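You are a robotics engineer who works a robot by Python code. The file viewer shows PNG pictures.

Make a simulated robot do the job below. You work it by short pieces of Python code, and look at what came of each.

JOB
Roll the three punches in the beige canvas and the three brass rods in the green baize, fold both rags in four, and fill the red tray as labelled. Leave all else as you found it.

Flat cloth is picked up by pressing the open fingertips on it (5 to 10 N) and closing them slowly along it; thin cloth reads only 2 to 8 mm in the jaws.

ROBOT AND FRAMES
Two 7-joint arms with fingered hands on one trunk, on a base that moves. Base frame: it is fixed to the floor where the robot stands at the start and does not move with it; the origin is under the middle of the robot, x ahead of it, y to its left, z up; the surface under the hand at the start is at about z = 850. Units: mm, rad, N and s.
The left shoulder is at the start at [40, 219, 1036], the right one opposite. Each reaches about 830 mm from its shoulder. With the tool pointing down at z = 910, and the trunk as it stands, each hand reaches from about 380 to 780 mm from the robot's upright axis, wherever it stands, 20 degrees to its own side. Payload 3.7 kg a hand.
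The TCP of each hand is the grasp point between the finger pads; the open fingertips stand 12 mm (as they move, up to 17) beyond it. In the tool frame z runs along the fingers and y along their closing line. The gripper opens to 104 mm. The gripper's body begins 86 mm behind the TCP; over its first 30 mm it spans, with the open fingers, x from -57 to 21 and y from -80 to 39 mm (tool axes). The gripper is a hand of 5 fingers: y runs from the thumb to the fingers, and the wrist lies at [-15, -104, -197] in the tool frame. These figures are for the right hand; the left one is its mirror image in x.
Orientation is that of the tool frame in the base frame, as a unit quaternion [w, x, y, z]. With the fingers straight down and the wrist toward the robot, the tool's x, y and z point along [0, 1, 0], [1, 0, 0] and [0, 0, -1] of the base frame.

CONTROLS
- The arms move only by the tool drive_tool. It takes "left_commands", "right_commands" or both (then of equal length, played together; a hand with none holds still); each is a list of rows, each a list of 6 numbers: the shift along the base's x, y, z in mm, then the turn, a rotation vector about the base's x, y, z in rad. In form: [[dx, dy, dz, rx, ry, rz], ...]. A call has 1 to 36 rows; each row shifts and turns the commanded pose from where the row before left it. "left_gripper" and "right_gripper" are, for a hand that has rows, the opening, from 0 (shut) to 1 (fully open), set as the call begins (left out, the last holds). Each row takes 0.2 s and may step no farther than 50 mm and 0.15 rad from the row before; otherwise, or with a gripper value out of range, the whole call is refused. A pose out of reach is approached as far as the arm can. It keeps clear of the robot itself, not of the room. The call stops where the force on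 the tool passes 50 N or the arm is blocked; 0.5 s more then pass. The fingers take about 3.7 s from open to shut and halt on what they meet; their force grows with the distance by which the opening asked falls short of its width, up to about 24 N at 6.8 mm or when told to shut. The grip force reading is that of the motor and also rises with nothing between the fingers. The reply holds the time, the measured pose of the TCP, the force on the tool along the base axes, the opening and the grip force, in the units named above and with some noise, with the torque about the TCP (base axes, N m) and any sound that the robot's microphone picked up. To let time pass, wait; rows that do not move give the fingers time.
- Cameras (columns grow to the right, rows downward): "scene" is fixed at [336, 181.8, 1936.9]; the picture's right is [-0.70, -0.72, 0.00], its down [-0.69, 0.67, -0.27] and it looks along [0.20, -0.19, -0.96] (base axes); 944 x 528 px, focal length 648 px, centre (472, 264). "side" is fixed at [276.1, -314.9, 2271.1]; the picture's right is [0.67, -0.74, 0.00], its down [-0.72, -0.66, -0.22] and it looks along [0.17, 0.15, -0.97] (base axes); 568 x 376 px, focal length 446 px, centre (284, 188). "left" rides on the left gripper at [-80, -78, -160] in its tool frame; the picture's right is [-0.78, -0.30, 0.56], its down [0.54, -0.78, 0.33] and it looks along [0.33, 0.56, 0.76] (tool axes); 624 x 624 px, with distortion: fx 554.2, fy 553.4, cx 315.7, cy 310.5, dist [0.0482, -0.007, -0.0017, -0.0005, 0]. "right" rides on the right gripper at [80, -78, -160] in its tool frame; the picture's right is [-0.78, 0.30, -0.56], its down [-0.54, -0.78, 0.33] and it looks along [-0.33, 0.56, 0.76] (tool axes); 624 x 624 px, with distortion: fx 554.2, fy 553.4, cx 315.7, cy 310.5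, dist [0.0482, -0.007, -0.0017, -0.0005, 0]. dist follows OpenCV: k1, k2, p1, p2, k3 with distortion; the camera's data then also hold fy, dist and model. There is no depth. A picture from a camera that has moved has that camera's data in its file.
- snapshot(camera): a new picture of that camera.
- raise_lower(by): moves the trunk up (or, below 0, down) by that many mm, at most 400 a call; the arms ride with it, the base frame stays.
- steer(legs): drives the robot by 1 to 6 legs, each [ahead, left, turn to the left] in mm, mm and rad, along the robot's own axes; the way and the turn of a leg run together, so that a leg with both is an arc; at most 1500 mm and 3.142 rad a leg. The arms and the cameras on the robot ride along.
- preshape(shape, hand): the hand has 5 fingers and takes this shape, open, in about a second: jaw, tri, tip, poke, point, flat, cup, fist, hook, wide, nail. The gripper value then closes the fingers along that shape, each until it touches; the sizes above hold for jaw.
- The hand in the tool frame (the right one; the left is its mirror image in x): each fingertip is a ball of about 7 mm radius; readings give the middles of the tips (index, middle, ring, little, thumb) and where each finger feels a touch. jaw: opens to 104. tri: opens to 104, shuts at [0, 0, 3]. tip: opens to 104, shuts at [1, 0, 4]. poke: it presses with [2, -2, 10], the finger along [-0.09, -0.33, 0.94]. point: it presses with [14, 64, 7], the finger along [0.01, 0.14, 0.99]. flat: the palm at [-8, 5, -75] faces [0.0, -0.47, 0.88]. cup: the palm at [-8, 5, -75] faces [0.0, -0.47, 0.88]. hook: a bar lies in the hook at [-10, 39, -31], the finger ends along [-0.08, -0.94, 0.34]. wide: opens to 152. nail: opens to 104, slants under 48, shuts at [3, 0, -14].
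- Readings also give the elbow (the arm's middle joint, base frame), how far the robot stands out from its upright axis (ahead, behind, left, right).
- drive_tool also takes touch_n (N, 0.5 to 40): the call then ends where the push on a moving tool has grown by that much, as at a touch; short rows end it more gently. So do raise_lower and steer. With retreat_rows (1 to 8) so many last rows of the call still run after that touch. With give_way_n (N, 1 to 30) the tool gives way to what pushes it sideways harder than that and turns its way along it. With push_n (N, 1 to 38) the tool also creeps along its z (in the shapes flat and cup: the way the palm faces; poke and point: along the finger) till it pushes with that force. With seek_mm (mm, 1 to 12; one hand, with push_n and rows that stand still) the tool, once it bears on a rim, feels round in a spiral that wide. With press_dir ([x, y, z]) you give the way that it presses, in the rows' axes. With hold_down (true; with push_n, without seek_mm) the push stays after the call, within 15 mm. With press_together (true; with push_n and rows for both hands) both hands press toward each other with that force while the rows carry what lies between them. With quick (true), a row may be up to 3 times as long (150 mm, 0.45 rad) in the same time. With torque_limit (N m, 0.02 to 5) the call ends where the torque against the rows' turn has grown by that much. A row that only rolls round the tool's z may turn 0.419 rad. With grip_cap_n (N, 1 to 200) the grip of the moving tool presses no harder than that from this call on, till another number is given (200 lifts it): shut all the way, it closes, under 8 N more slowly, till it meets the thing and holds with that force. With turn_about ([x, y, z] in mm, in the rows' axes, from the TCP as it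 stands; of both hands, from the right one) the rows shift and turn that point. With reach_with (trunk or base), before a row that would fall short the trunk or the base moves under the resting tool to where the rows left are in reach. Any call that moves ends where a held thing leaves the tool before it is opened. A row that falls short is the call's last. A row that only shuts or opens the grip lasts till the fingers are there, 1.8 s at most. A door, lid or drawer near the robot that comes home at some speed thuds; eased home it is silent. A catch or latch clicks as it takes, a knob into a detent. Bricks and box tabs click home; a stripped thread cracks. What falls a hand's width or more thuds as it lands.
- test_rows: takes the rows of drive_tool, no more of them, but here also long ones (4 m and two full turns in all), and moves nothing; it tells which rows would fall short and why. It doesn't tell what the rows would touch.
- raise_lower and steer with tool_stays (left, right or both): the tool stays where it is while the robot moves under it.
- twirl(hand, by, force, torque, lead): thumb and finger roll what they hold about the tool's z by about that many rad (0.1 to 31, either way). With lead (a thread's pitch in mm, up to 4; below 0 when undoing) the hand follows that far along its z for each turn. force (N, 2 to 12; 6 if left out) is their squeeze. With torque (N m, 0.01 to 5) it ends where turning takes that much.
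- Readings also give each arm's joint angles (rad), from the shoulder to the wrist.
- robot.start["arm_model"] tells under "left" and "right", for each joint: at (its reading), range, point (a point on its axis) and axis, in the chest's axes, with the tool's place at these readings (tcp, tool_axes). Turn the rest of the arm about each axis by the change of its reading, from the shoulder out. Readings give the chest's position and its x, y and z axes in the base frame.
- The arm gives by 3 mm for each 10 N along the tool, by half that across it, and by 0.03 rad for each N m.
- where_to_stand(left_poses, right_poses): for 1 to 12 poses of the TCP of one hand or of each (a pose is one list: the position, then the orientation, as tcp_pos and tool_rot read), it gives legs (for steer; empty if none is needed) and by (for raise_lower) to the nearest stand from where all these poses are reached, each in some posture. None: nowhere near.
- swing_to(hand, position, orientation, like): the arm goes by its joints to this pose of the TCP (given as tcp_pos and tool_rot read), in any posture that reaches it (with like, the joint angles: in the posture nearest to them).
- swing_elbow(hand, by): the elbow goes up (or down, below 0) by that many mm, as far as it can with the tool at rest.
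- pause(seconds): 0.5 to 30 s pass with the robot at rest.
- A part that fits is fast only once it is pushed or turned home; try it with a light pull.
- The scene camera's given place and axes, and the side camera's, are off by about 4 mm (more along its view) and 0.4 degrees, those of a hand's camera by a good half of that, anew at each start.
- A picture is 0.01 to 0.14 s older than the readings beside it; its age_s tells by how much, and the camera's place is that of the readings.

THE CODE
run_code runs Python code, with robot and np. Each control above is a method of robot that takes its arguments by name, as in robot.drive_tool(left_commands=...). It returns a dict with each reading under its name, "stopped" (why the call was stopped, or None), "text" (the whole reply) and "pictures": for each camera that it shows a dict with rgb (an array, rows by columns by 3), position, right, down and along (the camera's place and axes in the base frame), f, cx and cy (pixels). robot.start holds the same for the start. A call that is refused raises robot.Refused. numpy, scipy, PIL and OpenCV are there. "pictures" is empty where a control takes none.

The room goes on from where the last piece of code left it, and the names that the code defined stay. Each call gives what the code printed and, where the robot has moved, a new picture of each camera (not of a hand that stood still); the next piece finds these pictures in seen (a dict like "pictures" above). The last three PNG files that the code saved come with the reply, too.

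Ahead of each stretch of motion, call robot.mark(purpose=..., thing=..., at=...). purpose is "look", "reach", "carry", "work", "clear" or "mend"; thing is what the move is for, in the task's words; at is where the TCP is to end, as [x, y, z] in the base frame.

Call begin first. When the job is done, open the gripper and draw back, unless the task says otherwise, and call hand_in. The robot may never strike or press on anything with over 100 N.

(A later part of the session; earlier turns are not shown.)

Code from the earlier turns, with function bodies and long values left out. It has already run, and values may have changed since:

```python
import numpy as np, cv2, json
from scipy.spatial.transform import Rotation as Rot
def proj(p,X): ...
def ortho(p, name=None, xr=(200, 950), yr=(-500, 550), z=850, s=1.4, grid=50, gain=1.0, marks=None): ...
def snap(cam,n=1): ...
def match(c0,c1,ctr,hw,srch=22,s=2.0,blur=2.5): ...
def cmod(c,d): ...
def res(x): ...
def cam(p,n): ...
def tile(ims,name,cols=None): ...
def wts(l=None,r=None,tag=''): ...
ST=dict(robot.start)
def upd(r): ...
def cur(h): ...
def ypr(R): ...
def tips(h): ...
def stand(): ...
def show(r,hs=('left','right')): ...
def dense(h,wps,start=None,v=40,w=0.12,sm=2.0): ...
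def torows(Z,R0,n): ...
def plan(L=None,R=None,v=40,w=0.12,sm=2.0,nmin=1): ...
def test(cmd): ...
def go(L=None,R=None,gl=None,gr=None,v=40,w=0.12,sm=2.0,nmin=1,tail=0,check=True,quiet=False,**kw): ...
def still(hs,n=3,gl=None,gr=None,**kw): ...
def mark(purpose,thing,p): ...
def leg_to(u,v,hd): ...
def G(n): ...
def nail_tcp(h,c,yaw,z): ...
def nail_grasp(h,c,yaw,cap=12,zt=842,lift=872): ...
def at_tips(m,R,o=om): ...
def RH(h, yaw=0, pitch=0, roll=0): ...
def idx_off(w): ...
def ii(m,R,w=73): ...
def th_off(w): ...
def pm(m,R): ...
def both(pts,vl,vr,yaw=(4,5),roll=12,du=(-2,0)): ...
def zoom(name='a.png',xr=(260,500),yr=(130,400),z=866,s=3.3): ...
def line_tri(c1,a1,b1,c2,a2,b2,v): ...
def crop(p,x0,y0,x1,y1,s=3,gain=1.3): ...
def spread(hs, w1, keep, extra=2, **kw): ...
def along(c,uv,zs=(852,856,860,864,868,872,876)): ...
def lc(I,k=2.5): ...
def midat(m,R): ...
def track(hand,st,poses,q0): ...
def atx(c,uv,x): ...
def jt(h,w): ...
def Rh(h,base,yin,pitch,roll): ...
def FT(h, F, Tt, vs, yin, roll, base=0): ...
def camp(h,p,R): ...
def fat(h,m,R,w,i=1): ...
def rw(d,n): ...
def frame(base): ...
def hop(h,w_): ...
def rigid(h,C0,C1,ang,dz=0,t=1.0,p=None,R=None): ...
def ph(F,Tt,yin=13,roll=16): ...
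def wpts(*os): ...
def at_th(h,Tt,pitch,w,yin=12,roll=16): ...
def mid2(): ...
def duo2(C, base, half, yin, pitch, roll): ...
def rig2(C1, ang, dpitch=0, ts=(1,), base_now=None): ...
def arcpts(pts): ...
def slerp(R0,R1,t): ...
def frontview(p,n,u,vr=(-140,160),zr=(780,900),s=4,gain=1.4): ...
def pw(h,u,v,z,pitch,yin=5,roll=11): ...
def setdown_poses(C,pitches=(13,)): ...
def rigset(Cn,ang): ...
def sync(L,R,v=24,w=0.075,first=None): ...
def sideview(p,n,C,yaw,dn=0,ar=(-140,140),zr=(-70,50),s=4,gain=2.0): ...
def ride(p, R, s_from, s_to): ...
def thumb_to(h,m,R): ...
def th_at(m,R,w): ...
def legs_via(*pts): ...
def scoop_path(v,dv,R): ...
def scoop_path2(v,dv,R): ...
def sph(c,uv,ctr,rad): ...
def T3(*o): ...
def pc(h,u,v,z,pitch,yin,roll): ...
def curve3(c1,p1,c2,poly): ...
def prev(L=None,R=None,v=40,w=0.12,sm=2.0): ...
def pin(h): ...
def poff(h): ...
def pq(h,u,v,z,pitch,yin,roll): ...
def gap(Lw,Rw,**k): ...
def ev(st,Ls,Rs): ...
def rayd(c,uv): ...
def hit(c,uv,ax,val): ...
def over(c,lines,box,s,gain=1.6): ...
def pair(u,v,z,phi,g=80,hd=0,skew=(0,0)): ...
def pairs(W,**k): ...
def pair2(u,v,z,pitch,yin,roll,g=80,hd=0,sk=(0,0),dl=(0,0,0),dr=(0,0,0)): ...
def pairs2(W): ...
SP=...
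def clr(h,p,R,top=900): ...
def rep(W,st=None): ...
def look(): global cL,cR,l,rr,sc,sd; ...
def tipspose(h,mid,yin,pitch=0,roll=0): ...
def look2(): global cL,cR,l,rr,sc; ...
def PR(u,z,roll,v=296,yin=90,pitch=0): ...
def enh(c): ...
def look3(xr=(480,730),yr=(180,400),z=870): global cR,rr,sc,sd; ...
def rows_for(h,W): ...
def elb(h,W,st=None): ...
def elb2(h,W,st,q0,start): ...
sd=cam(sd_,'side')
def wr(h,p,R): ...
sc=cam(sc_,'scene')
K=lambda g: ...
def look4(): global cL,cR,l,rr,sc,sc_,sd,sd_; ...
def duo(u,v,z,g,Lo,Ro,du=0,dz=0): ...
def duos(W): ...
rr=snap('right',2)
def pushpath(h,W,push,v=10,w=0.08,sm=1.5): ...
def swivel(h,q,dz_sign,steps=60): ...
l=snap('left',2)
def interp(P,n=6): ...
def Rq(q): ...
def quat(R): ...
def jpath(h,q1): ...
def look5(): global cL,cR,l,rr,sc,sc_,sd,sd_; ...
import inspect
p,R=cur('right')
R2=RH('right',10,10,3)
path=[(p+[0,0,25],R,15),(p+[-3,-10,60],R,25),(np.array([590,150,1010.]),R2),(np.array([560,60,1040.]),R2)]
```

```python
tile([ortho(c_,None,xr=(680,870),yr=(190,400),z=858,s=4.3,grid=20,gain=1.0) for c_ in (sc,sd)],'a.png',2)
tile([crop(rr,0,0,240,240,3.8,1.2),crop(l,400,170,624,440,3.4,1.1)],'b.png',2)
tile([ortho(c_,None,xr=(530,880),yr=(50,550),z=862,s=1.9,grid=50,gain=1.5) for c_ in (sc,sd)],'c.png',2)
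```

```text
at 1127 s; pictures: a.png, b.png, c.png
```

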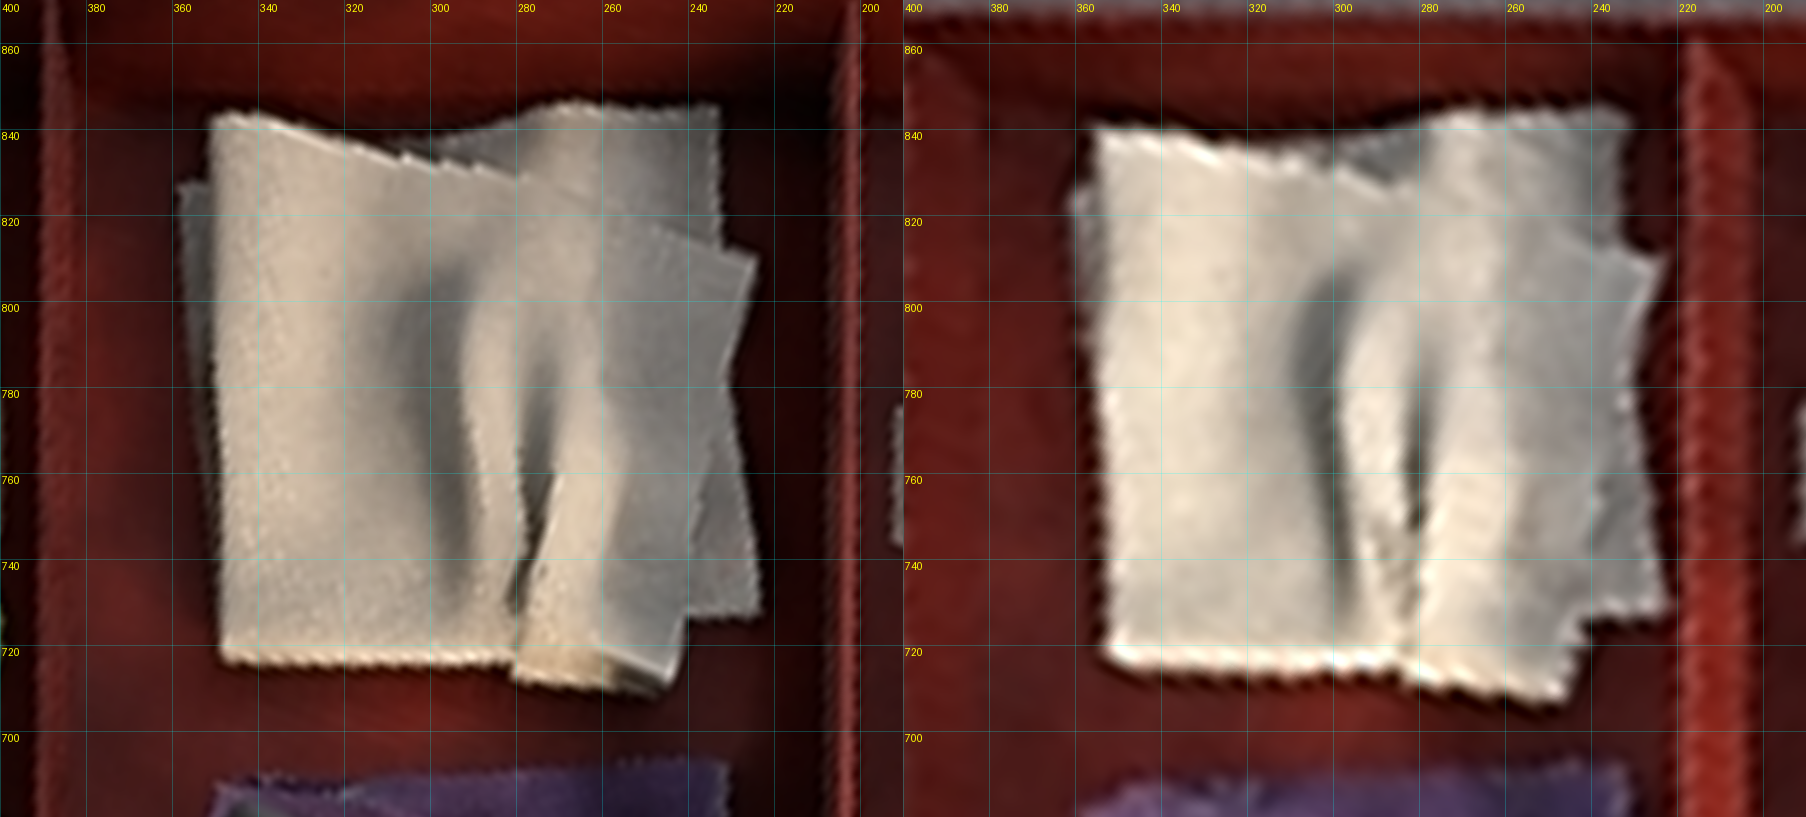

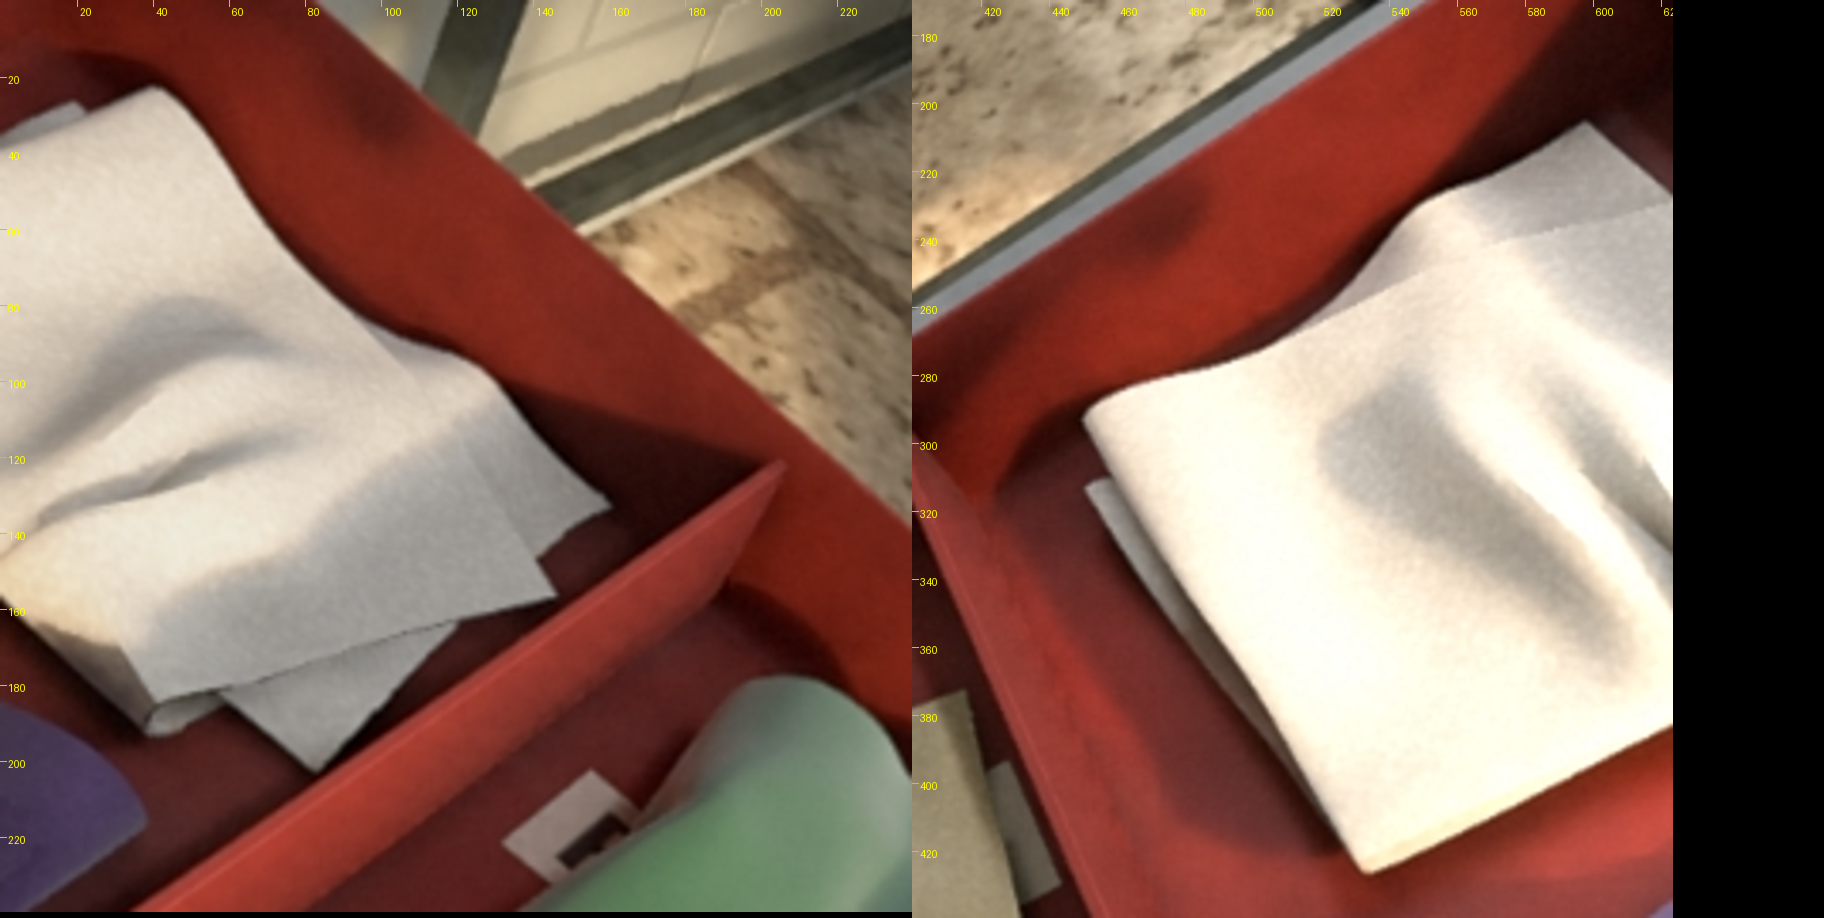

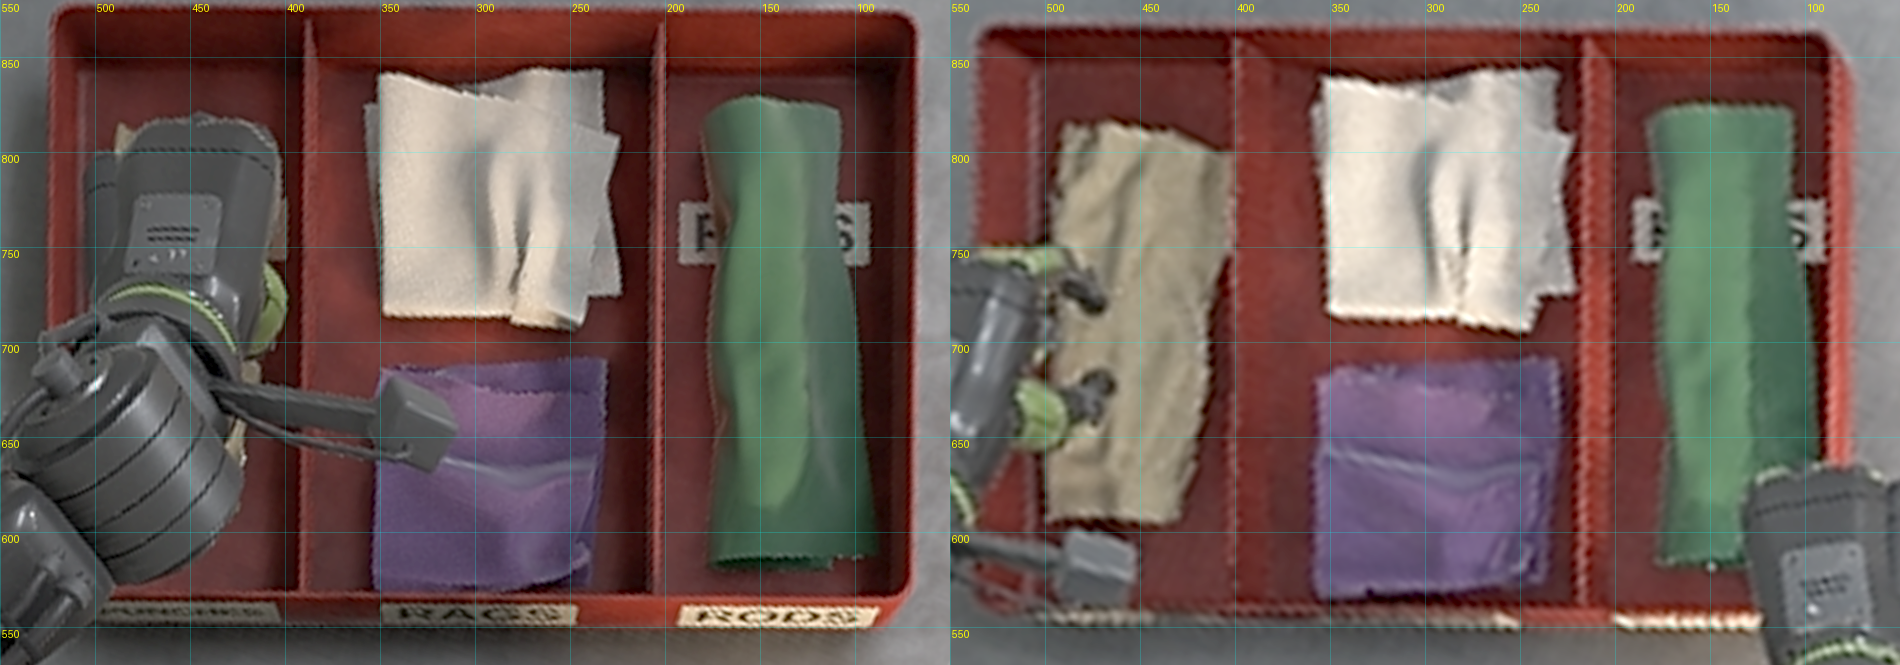

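```python
rr8=snap('right',10); l8=snap('left',6)
from PIL import Image
import cv2
def enh(p,x0,y0,x1,y1,s,lo,hi):
    a=np.asarray(p['rgb'],float)[y0:y1,x0:x1].mean(2)
    a=cv2.resize(a,None,fx=s,fy=s,interpolation=cv2.INTER_CUBIC)
    a=a+1.2*(a-cv2.GaussianBlur(a,(0,0),s*1.2))
    return Image.fromarray(np.clip((a-lo)/(hi-lo)*255,0,255).astype(np.uint8)).convert('RGB')
enh(rr8,0,80,175,210,9,40,215).save('a.png')
enh(l8,500,195,624,300,9,90,255).save('b.png')
```

```text
at 1127 s; pictures: a.png, b.png
```

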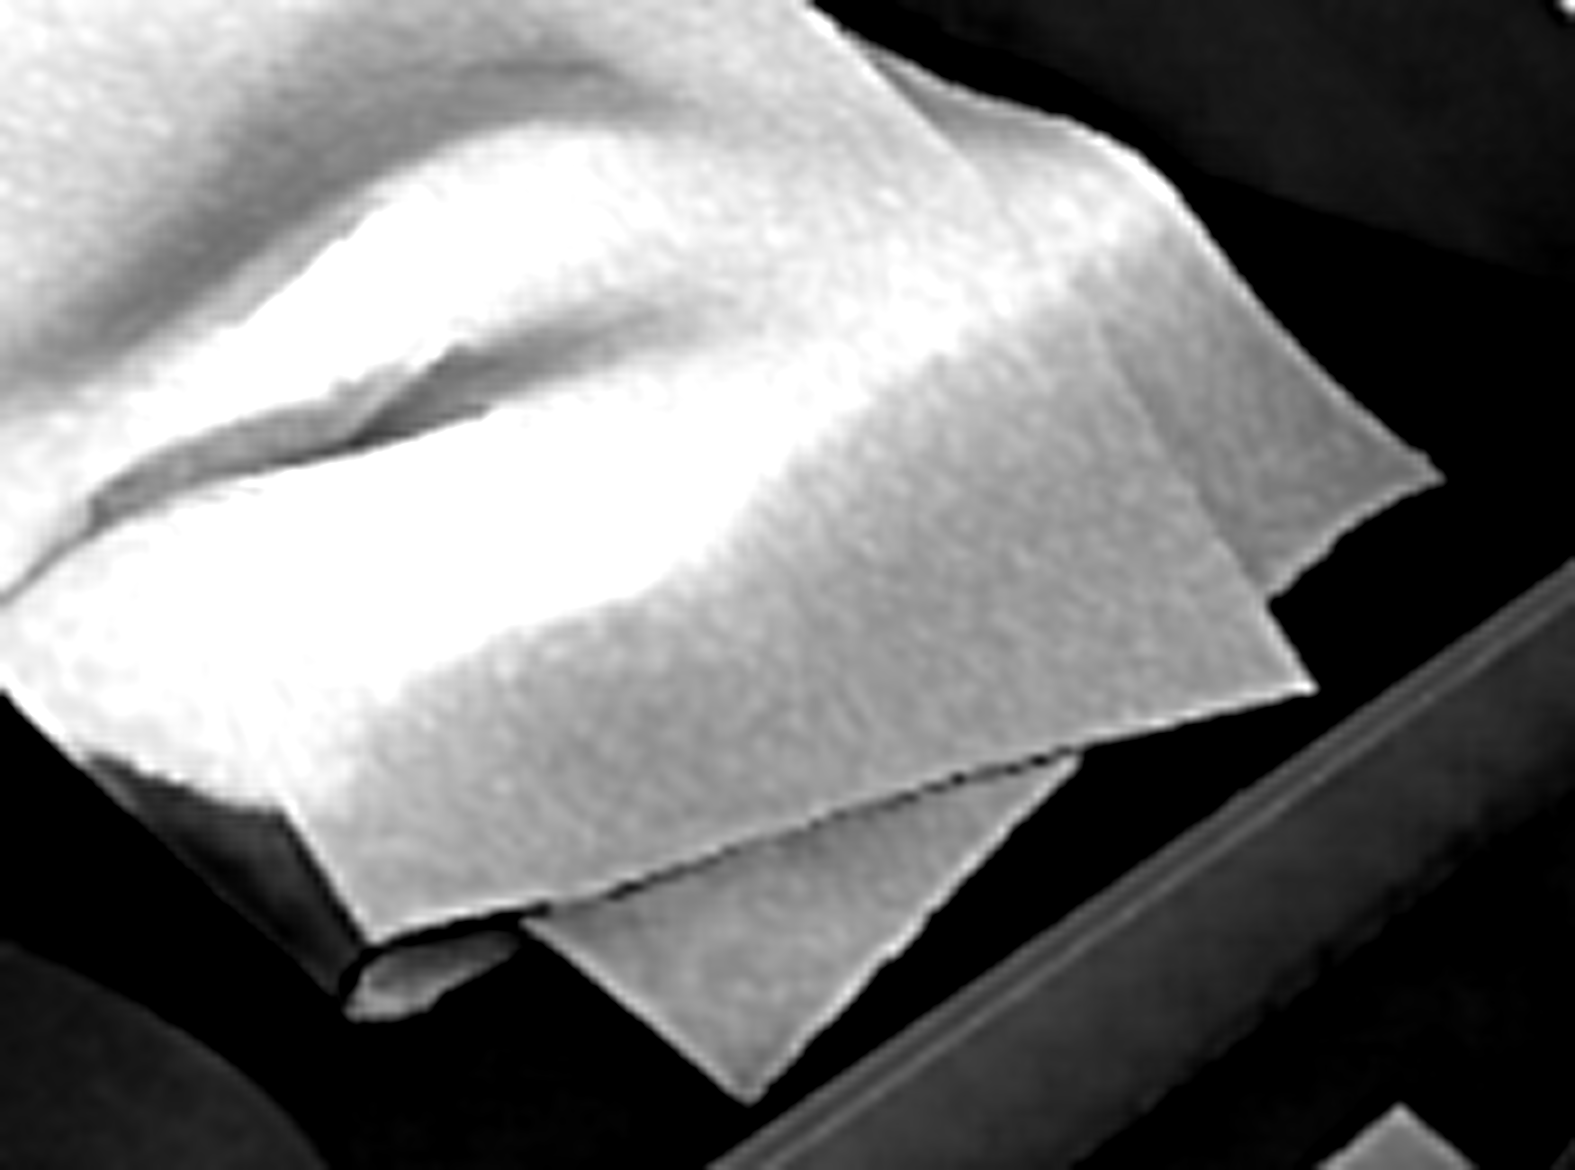

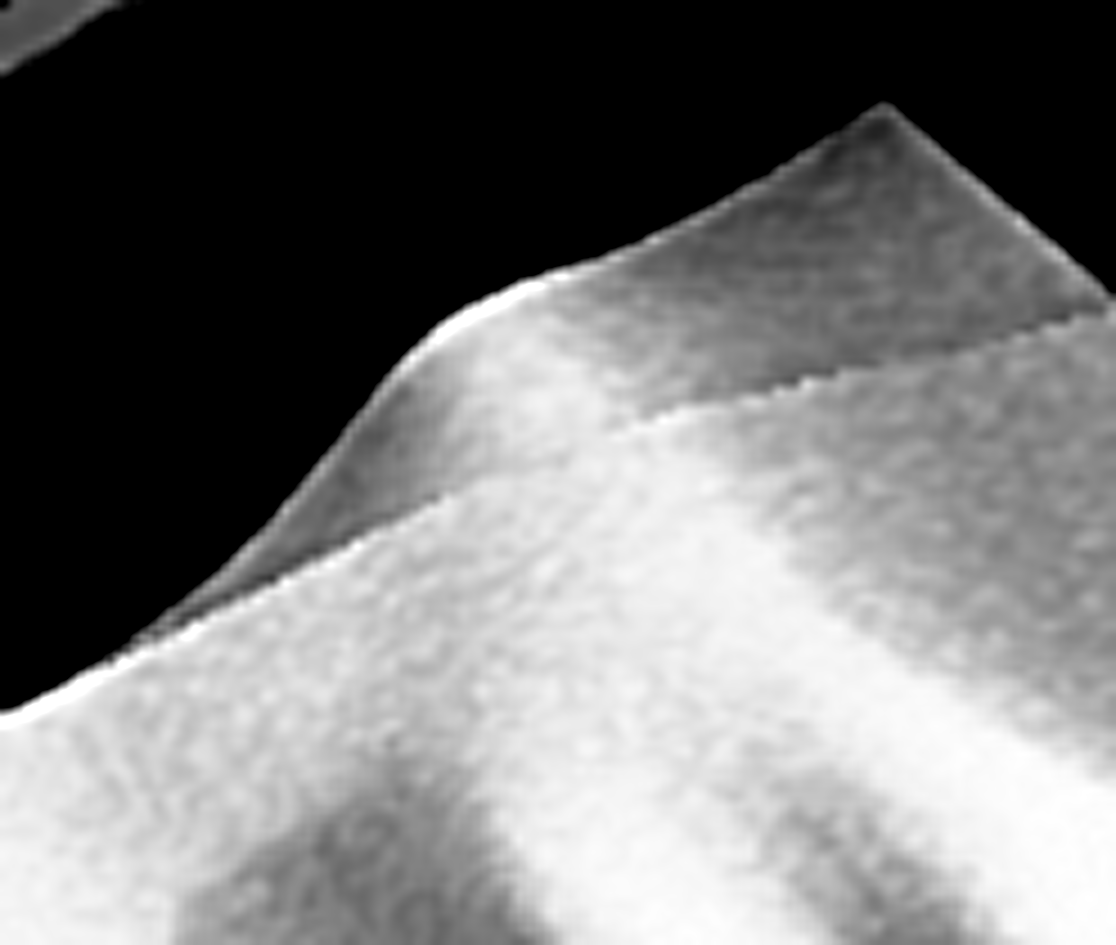

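```python
import linecache
mine=[]
for i in range(1,460):
    s=''.join(linecache.getlines('code%d'%i))
    if 'white' in s and 'mark(' in s: mine.append((i,s))
print([i for i,_ in mine])
for i,s in mine:
    print('-----',i)
    print('\n'.join(x[:230] for x in s.splitlines() if any(k in x for k in ('mark(','#','L=','R=','path','go(')))[:1100])
```

```text
[166, 167, 169, 171, 174, 176, 177, 178, 180, 183, 186, 188, 192, 193, 194, 195, 196, 197, 198, 199, 200, 201, 202, 203, 204, 205, 206, 207, 208, 209, 211, 212, 213, 214, 215, 218, 219, 220, 273]
----- 166
    # pose that, held while the robot goes from s_from to s_to, becomes (p,R)
eL=ride([808,10,950],Rtool(-72,0,-6),s,SW); eR=ride([660,12,950],Rtool(-31,0,8),s,SW)
L=[(pl+[0,-1,22],Rl,9),(pl+[4,-2,58],Rl,25),eL]; R=[(pr_+[0,-1,22],Rr,9),(pr_+[-2,-2,58],Rr,25),eR]
L,R=sync(L,R,v=30,w=0.12)
mark('clear','baize roll with rods',(eL[0]+eR[0])/2)
r=go(L,R,gl=44/104,gr=44/104,sm=1.5)
mark('reach','white rag',[740,10,862])
----- 167
pL=np.array([807.4,9.4,865.5]); pR=np.array([665.5,11.5,865.5])
mark('reach','white rag',(pL+pR)/2)
L=[(pL+[1,3,32],RLw,-8),(pL,RLw,-5)]; R=[(pR+[-9,6,32],RRw,-8),(pR+[-4,2,6],RRw,-3.5),(pR,RRw,-1.5)]
r=go(L,R,gl=25/104,gr=25/104,sm=1.5)
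----- 169
mark('carry','white rag',[720,0,1110])
L,R=sync([(pl+[0,0,14],Rl,6),(pl+[3,2,50],Rtool(-68,0,-5),16)],[(pr_+[-2,0,14],Rr),(pr_+[-22,4,52],Rtool(-15,0,4))])
r=go(L,R,sm=1.5)
----- 171
RLw=Rtool(-27,0,6); pL=np.array([806,21.5,866.])
mark('mend','white rag',pL)
L=[(pL+[0,-2,30],RLw,-7),(pL,RLw,-4)]; R=[(pr_+[-3,0,-6],Rtool(-17,20,6),-6),(pr_+[-3,0,-8],Rtool(-17,20,6),-5)]
r=go(L,R,gl=37/104,sm=1.5)
----- 174
tR=tt([654,51,863.5],RRw,43)
mark('mend','white rag',(pL+tR[0])/2)
L=[(pL+[0,0,22],RLw,-6),(pL-[0,0,1.5],RLw,-5)]; R=[(tR[0]+[-3,-5,26],RRw,-7),(tR[0],RRw,-4)]
r=go(L,R,gl=42/104,gr=43/104,sm=1.5)
----- 176
mark('work','white rag',[720,20,875])
----- 177
mark('reach','white rag',[650,14,862])
r=go(L=[(pl+[-12,0,-6],Rl)],R=[tt([620.3,38.5,859.5],RR4,42)],v=5,w=0.06,sm=1.2,quiet=True)
----- 178
mark('carry','white rag',[720,0,1100])
----- 180
RR4=Rtool(-22,-1,4); pR=np.array([657.5,34,866.])
mark('mend','white rag',pR)
r=go(R=[(np.array([652,10,925]),RR4)],v=14,w=0.08,sm=1.2,quiet=True)
r=go(L=[(pl+[-8,0,-6],Rl,-11)],R=[(pR+[-2,-14,32],RR4,-6),(pR,RR4,-5)],gr=46/104,sm=1.3)
----- 183
p,R=cur('right')
mark('reach','white rag',(660,34,860))
----- 186
p,R=cur('right')
mark('reach','white rag',p+10*d)
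----- 188
mark('carry','white rag',(670,-20,1105))
L=[((789,16,900),Rtool(-27,0,6),10),((788,5,935),Rtool(-27,0,6),16),((788,-15,1010),Rtool(-27,2,5),22),((786,-24,1110),Rtool(-27,6,4),24)]
L=[(np.array(a,float),b,c) for a,b,c in L]; Rr_=[(np.array(a,float),b,c) for a,b,c in Rr_]
r=go(Lo,Ro,tail=1)
----- 192
mark('carry','white rag',(305,-112,1107))
----- 193
mark('carry','white rag',(303,30,872))
L=[(np.array([424.,v-4,z+2]),Rtool(-27,pt-1,4),sp) for v,z,pt,sp in pts]
r=go(Lo,Ro,tail=1)
----- 194
mark('work','white rag',(290,38,862))
r=go([(np.array([424.,29,864.]),Rtool(-27,-0.5,3),6)],[(np.array([303.,34,863.]),Rtool(-21,1,1),6)],tail=1,quiet=True)
    p,R=cur(h); d=-keep*w1/2*R[:,1]; d[2]=0
----- 195
mark('work','white rag',tl+[30,8,0]-L1@ol)
r=go(Lw,Rw,tail=1,sm=1.0,push_n=4,press_dir=[0,0,-1])
----- 196
tL=ride((235,60,925),RH('left',3,35,6),s0,s1); tR=ride((235,-150,925),RH('right',3,35,6),s0,s1)
mark('clear','white rag',tL[0])
r=go(Lo,Ro,gl=0.5,gr=0.7)
----- 197
mark('reach','white rag',(235,-150,925))
----- 198
mL=np.array([440.5,11,0.])
mark('reach','white rag',(440.5,11,862))
r=go(Lo,Ro,gl=35/104,gr=73/104,tail=1,quiet=True)
----- 199
mark('work','white rag',(438,25,862))
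r=go(Lw,Rw,gl=62/104,tail=1,sm=1.0,push_n=5.5,press_dir=[0,0,-1])
----- 200
mark('work','white rag',(416,25,862))
r=go([(np.array([416.,25,pl[2]]),Rtool(1,0.3,0),-6)],None,gl=70/104,tail=2,sm=1.0,push_n=4.5,press_dir=[0,0,-1])
----- 201
mark('reach','white rag',Lw[-1][0])
r=go(Lo,Ro,gl=36/104,tail=1,quiet=True)
----- 202
mark('work','white rag',pr_+[-20,-5,0])
r=go([(pl+[8,-2,0],Rl,-6)],[(pr_+[-20,-5,0],Rr,-6)],tail=2,sm=1.0,push_n=5,press_dir=[0,0,-1])
----- 203
mark('reach','white rag',Lw[-1][0])
r=go(Lo,Ro,gl=w/104,gr=w/104,tail=1)
----- 204
mark('reach','white rag',Lw[-1][0])
r=go(Lo,Ro,tail=1,sm=1.2)
----- 205
mark('reach','white rag',Lw[-1][0])
r=go(Lw,Rw,tail=1,sm=1.2,gl=42/104,gr=42/104)
----- 206
mark('reach','white rag',Lw[-1][0])
r=go(Lw,Rw,tail=1,sm=1.2,gl=22/104,gr=22/104)
----- 207
mark('reach','white rag',(260,35,868))
r=go(Lw,Rw,tail=2,sm=1.0,gl=0,gr=0,grip_cap_n=12)
----- 208
mark('work','white rag',Lw[-1][0])
r=go(Lo,Ro,tail=1)
----- 209
mark('work','white rag',Lw[-1][0])
r=go(Lw,Rw,sm=1.0,quiet=True)
mark('clear','white rag',Lw[-1][0])
r=go(Lw,Rw,gl=24/104,gr=24/104,sm=1.5)
----- 211
mark('reach','white rag',(594,-213,917))
mark('reach','white rag',Rw[-1][0])
r=go(Lo,Ro,gr=w/104,tail=1)
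----- 212
mark('reach','white rag',Rw[-1][0])
r=go(None,Rw,gr=18/104,tail=0,sm=1.2)
----- 213
mark('reach','white rag',(424,-157,869))
r=go(None,[pw('right',424,-157,864.5,57,88,0)+(-3,)],gr=0,grip_cap_n=14,tail=3,sm=1.0)
mark('carry','white rag',(424,-85,965))
r=go(None,Rw,w=0.1,tail=1)
----- 214
tR=ride(*pw('right',760,297,1152,20,0,4),s0,s1); tL=ride((715,520,1075),RH('left',3,18,13),s0,s1)
mark('carry','white rag',tR[0])
r=go(Lo,Ro,tail=1)
----- 215
mark('carry','white rag',(760,297,1156))
----- 218
mark('work','white rag',Rw[-1][0])
r=go(None,Rw,tail=1)
----- 219
mark('work','white rag',Rw[-1][0])
r=go(None,Rw,tail=1,w=0.09)
----- 220
mark('work','white rag',Rw[-1][0])
r=go(None,Rw,tail=0,sm=1.2,quiet=True)
p,R=cur('right'); print(np.round(p,1),np.round(T(ST['right_force']),1))
mark('clear','white rag',p+[-25,0,75])
r=go(None,Rw,gr=18/104,sm=1.2,tail=1)
----- 273
mark('mend','purple rag: lift its open corners off the white packet',(699,268,896))
r=go(R=[pc('right',700,270,893,24,9,3)],v=7,w=0.06,sm=1.0)
at 1127 s; pictures: none, as the robot has not moved
```

```python
cR=cam(rr8,'right'); cL=cam(l8,'left')
def pa(x,y): return (x/9-0.5,80+y/9-0.5)
def pb(x,y): return (500+x/9-0.5,195+y/9-0.5)
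print('corner3',T3((cR,pa(1447,478)),(cL,pb(885,100))))
for n,uv in (('corner4',pa(1318,690)),('bottom corner',pa(748,1105)),('loop top',pa(368,945)),('loop low',pa(348,1018))):
    print(n,[hit(cR,uv,2,z).tolist() for z in (856,862,870)])
for n,X in (('c4',(809,224,858)),('bc',(727,223,858)),('loop',(712,246,858))):
    s_=proj(sc,np.array(X,float)); print(n,s_.round(1))
print('c4',T3((cR,pa(1318,690)),(sc,proj(sc,np.array([809.,224,858]))),(sd,proj(sd,np.array([808.5,224,858])))))
print('bc',T3((cR,pa(748,1105)),(sc,proj(sc,np.array([727.,223,858]))),(sd,proj(sd,np.array([727.5,222.5,858])))))
print('loop',T3((cR,pa(368,945)),(sc,proj(sc,np.array([713.,243.5,858])))))
print('hump',T3((cR,pa(1130,150)),(cL,pb(470,305))))
print('edge4 at ridge',T3((cR,pa(1010,215)),(cL,pb(560,450))))
print(SP.round(0).tolist())
print(tips('right').round(0), ((tips('right')-cur('right')[0])@cur('right')[1]).round(0))
def clrfar(h,p,R):
    S=SP*([1,1,1] if h=='right' else [-1,1,1]); W=S@R.T+p
    du=np.maximum(np.maximum(845-W[:,0],W[:,0]-852),0); return int(np.hypot(du,np.maximum(W[:,2]-905,0)).min()-9)
for yin,pitch,roll in [(0,10,0),(0,15,-8),(15,10,0),(30,6,0),(30,12,0),(45,8,0),(0,20,0)]:
    Rr_=RH('right',yin,pitch,roll)
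    print(yin,pitch,roll,[(clr('right',*tipspose('right',m,yin,pitch,roll)),clrfar('right',*tipspose('right',m,yin,pitch,roll))) for m in [(770,246,866),(795,248,866),(805,248,866)]])
```

```text
corner3 (array([845., 232., 854.]), [array([-5.,  3.]), array([-1.9, -6.8])])
corner4 [[813.8, 222.1, 856.0], [807.1, 220.1, 862.0], [798.2, 217.4, 870.0]]
bottom corner [[730.0, 221.5, 856.0], [724.8, 219.5, 862.0], [717.9, 216.8, 870.0]]
loop top [[718.6, 248.1, 856.0], [713.6, 245.6, 862.0], [707.0, 242.3, 870.0]]
loop low [[711.6, 244.2, 856.0], [706.7, 241.8, 862.0], [700.2, 238.6, 870.0]]
c4 [392.5 137.2]
bc [408.5 175.3]
loop [399.3 186.9]
c4 (array([808., 223., 860.]), [array([-2.7, -1.2]), array([ 0.6, -0.4]), array([0.2, 0.1])])
bc (array([728., 222., 857.]), [array([-2.2, -0.5]), array([ 0.3, -0.4]), array([0.1, 0.1])])
loop (array([709., 244., 867.]), [array([-0.5,  0. ]), array([ 0. , -0.1])])
hump (array([836., 268., 868.]), [array([-4.4,  2.6]), array([-1.7, -5.8])])
edge4 at ridge (array([821., 270., 865.]), [array([-4.7,  2.6]), array([-1.7, -6. ])])
[[-11.0, -1.0, -37.0], [-28.0, -1.0, -38.0], [-43.0, -3.0, -42.0], [-11.0, 25.0, -42.0], [-28.0, 25.0, -42.0], [-43.0, 18.0, -47.0], [-11.0, -14.0, -54.0], [-28.0, -14.0, -54.0], [-43.0, -14.0, -56.0]]
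[[ 578.   62. 1039.]
 [ 550.   46. 1085.]
 [ 548.   29. 1092.]
 [ 548.   17. 1098.]
 [ 541.   56. 1034.]] [[  0.  18.   4.]
 [ -9.  -4. -46.]
 [-24.  -7. -55.]
 [-36.  -8. -62.]
 [  1. -19.   3.]]
0 10 0 [(-1, 49), (0, 25), (0, 15)]
0 15 -8 [(4, 54), (4, 30), (4, 20)]
15 10 0 [(-1, 43), (0, 18), (0, 9)]
30 6 0 [(0, 34), (0, 10), (0, 2)]
30 12 0 [(-1, 39), (0, 15), (0, 6)]
45 8 0 [(0, 29), (0, 7), (0, 1)]
0 20 0 [(-2, 58), (-2, 33), (-2, 24)]
at 1127 s; pictures: none, as the robot has not moved
```

```python
print(((tips('left')-cur('left')[0])@cur('left')[1]).round(0))
A=tipspose('left',(764,254,905),12,5,0); B1=tipspose('left',(766,253,872),12,4,0); C1=tipspose('left',(790,250,868),2,4,0)
for x in (A,B1,C1): print(clr('left',*x),clrfar('left',*x),(np.array([[0,18,4],[0,-19,3]])@x[1].T+x[0]).round(0).tolist())
Wl=[(np.array([735,290,960.]),RH('left',9,7,1)),A,B1,C1]
prev(Wl,None)
# where the tips would stand in the right camera's picture
im=Image.fromarray(rr8['rgb']).crop((0,40,200,220)).resize((1200,1080),Image.BICUBIC)
from PIL import ImageDraw
d=ImageDraw.Draw(im)
for x,c in ((B1,'blue'),(C1,'lime')):
    for t in (np.array([[0,18,4],[0,-19,3]])@x[1].T+x[0]):
        t=t.copy(); t[2]=863; q=(proj(cR,t)-[0,40]+0.5)*6; d.ellipse([q[0]-9,q[1]-9,q[0]+9,q[1]+9],outline=c,width=3)
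im.save('a.png')
```

```text
[[  0.  20.   3.]
 [  9.  -4. -47.]
 [ 25.  -7. -55.]
 [ 37.  -8. -62.]
 [  0. -19.   3.]]
60 62 [[782.0, 250.0, 905.0], [746.0, 258.0, 902.0]]
41 44 [[784.0, 249.0, 871.0], [748.0, 257.0, 870.0]]
40 24 [[808.0, 249.0, 867.0], [771.0, 251.0, 866.0]]
left err 11.6 margin 0.16 elbows [[310, 639, 1174], [344, 596, 1147], [383, 510, 1120], [392, 420, 1094], [389, 368, 1102]]
cam dist [236, 231, 223, 223, 233, 253, 279, 300, 309] tcp dist [348, 341, 323, 308, 302, 308, 324, 339, 344]
at 1127 s; pictures: a.png
```

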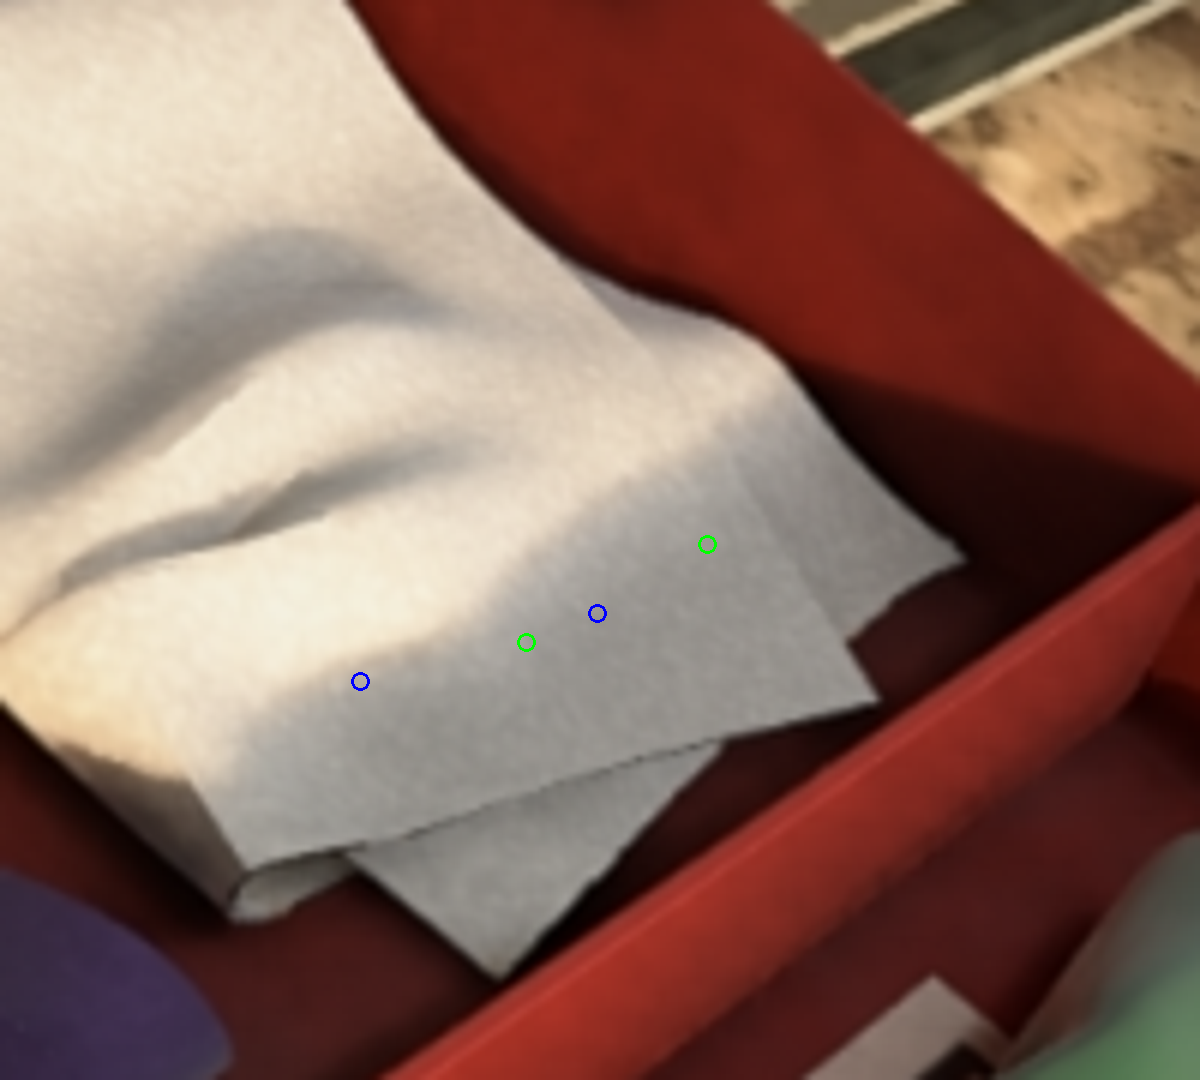

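```python
s=np.array(stand(),float); pl,Rl=cur('left')
for dz in (0,-40,-60,-80):
    s2=s.copy(); s2[3]+=dz
    Z,R0=dense('left',Wl,start=(pl+[0,0,dz],Rl)); idx=np.linspace(0,len(Z)-1,12).astype(int)
    ps=[(Z[i,:3],Rot.from_rotvec(Z[i,3:]).as_matrix()@R0) for i in idx]
    tr=track('left',s2,ps,np.array(ST['left_joint angles']))
    print(dz,round(max(t[0] for t in tr),1),round(min(t[1] for t in tr),2),np.round([t[2] for t in tr][::3]).astype(int).tolist(),np.round(tr[-1][3],2) if len(tr[-1])>3 else '')
print(test(plan(Wl,None,40,0.12,2.0,1)))
```

```text
0 10.1 0.02 [[310, 639, 1174], [348, 590, 1141], [386, 493, 1112], [390, 391, 1094]] [ 1.39 -0.23 -1.49  0.06  1.2  -0.72  0.37]
-40 2.0 0.1 [[310, 639, 1134], [351, 586, 1111], [390, 487, 1093], [394, 400, 1073]] [ 1.45 -0.19 -1.28  0.14  0.99 -0.81  0.39]
-60 0.8 0.1 [[310, 639, 1114], [352, 584, 1096], [391, 483, 1084], [396, 404, 1063]] [ 1.49 -0.2  -1.28  0.13  1.01 -0.85  0.38]
-80 0.1 0.11 [[310, 639, 1094], [352, 583, 1081], [392, 481, 1075], [397, 406, 1054]] [ 1.52 -0.19 -1.28  0.14  1.03 -0.88  0.37]
left hand would fall short: row 10 (row 10: the arm is stretched; short by 4.0 mm and 0.035 rad; the last pose is in reach with the trunk moved by -100.0 mm; with reach_with the robot looks for a place from which the rows are in reach)
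left fingertips at the last pose, as now bent (base frame): [[843.0, -74.0, 867.0], [823.0, -55.0, 917.0], [826.0, -39.0, 924.0], [830.0, -28.0, 931.0], [809.0, -59.0, 866.0]]
at 1127 s; pictures: scene, side
```

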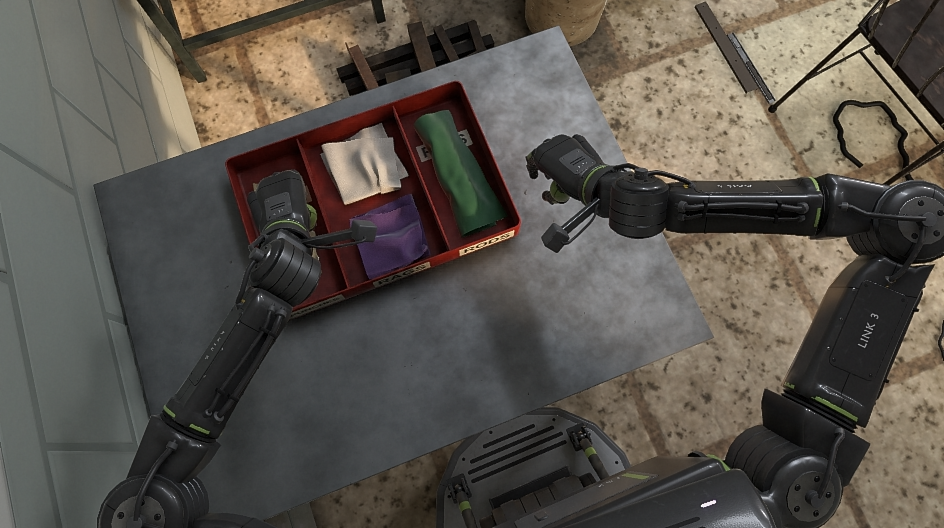

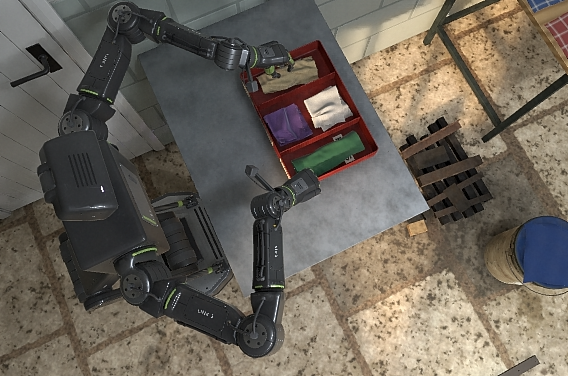

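```python
print({k:v for k,v in ST.items() if 'stands' in k or 'chest' in k})
import re
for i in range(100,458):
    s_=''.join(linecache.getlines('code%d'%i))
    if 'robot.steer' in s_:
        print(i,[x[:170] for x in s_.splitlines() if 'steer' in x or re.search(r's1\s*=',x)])
```

```text
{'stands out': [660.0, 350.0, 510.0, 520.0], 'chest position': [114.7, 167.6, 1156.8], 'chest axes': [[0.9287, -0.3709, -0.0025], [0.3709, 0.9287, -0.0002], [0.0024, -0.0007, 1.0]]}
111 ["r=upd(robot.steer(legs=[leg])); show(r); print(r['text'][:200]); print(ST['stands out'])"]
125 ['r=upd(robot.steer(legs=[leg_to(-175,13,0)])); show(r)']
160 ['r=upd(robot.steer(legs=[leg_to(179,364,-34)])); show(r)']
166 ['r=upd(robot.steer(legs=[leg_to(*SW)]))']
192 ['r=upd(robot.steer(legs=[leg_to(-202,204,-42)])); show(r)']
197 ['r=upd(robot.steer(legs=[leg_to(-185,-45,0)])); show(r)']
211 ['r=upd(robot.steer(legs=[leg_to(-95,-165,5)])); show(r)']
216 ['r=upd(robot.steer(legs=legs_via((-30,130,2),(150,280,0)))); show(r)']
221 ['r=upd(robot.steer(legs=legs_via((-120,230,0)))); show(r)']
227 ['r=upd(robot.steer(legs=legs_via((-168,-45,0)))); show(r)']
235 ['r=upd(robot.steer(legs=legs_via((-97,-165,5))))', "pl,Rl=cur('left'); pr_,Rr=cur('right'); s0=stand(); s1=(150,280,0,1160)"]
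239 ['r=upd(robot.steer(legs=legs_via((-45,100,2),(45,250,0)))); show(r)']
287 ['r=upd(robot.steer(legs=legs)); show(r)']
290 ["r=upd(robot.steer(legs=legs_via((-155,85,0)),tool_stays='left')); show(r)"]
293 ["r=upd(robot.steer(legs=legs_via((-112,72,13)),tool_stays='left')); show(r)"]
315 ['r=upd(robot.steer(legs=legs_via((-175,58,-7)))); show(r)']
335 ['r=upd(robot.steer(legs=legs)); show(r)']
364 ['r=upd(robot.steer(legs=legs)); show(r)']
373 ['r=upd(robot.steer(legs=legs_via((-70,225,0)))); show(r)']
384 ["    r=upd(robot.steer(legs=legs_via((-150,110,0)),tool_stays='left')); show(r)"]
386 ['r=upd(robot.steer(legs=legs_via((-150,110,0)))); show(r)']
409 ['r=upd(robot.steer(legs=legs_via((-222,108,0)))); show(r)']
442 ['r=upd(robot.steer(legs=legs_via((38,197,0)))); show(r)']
at 1127 s; pictures: none, as the robot has not moved
```

```python
mark('reach','white rag',B1[0])
r=upd(robot.steer(legs=legs_via((105,200,0)))); show(r)
Wl=[(np.array([752,285,965.]),RH('left',9,7,1)),A+(25,),tipspose('left',(766,253,882),12,3,0)+(12,)]
prev(Wl+[C1],None)
r=go(Wl,None,v=40)
print(tips('left')[[0,4]].round(1))
def look6():
    global l,rr,cL,cR,sc,sd
    l=snap('left',3);rr=snap('right',4); cL=cam(l,'left');cR=cam(rr,'right'); sc=cam(snap('scene',3),'scene'); sd=cam(snap('side',3),'side')
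    tile([crop(l,150,150,600,600,2,1.2),crop(rr,0,60,300,360,3,1.2)],'b.png',2)
    tile([ortho(c_,None,xr=(680,870),yr=(190,400),z=858,s=4.3,grid=20,gain=1.1) for c_ in (cR,sd)],'a.png',2)
look6()
```

```text
t 1128.3 stopped None stand [ 110.  197.   -0. 1157.] {}
  left [ 723.6  386.9 1034.1] ypr [-2.4 13.6 -3.1] F [-0.7  0.2 -0.7] M [-0.02 -0.16  0.01] w 22.4 gf 0.1 el [ 375.  636. 1192.] q [ 1.73  0.82 -1.64  1.72  0.97 -1.02  1.07]
  right [ 624.4   53.8 1039.4] ypr [9.4 9.9 3.2] F [-0.3 -0.8  0.5] M [ 0.07 -0.03  0.04] w 20.3 gf 0.0 el [ 350. -250. 1239.] q [ 1.98  0.87 -1.86  2.05  1.07 -1.03  1.23]
left err 0.0 margin 0.62 elbows [[381, 636, 1174], [418, 590, 1145], [446, 528, 1109], [449, 499, 1081], [454, 464, 1069]]
cam dist [235, 225, 204, 194, 202, 215, 228, 248, 258] tcp dist [347, 334, 302, 278, 273, 278, 287, 300, 307]
t 1131.2 stopped None stand [ 110.  197.   -0. 1156.] {"left joints allow a turn about the tool's z of": [1.047, -1.222]}
  left [765.9 254.3 884. ] ypr [-12.1   3.1  -0.1] F [-0.3 -0.  -0.2] M [-0.01 -0.04  0.01] w 22.4 gf 0.1 el [ 452.  500. 1132.] q [ 1.5   0.33 -1.72  1.19  1.03 -0.87  0.9 ]
[[785.4 250.3 881.6]
 [747.9 258.6 879.6]]
at 1131 s; pictures: scene, right, left, side, b.png, a.png
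```

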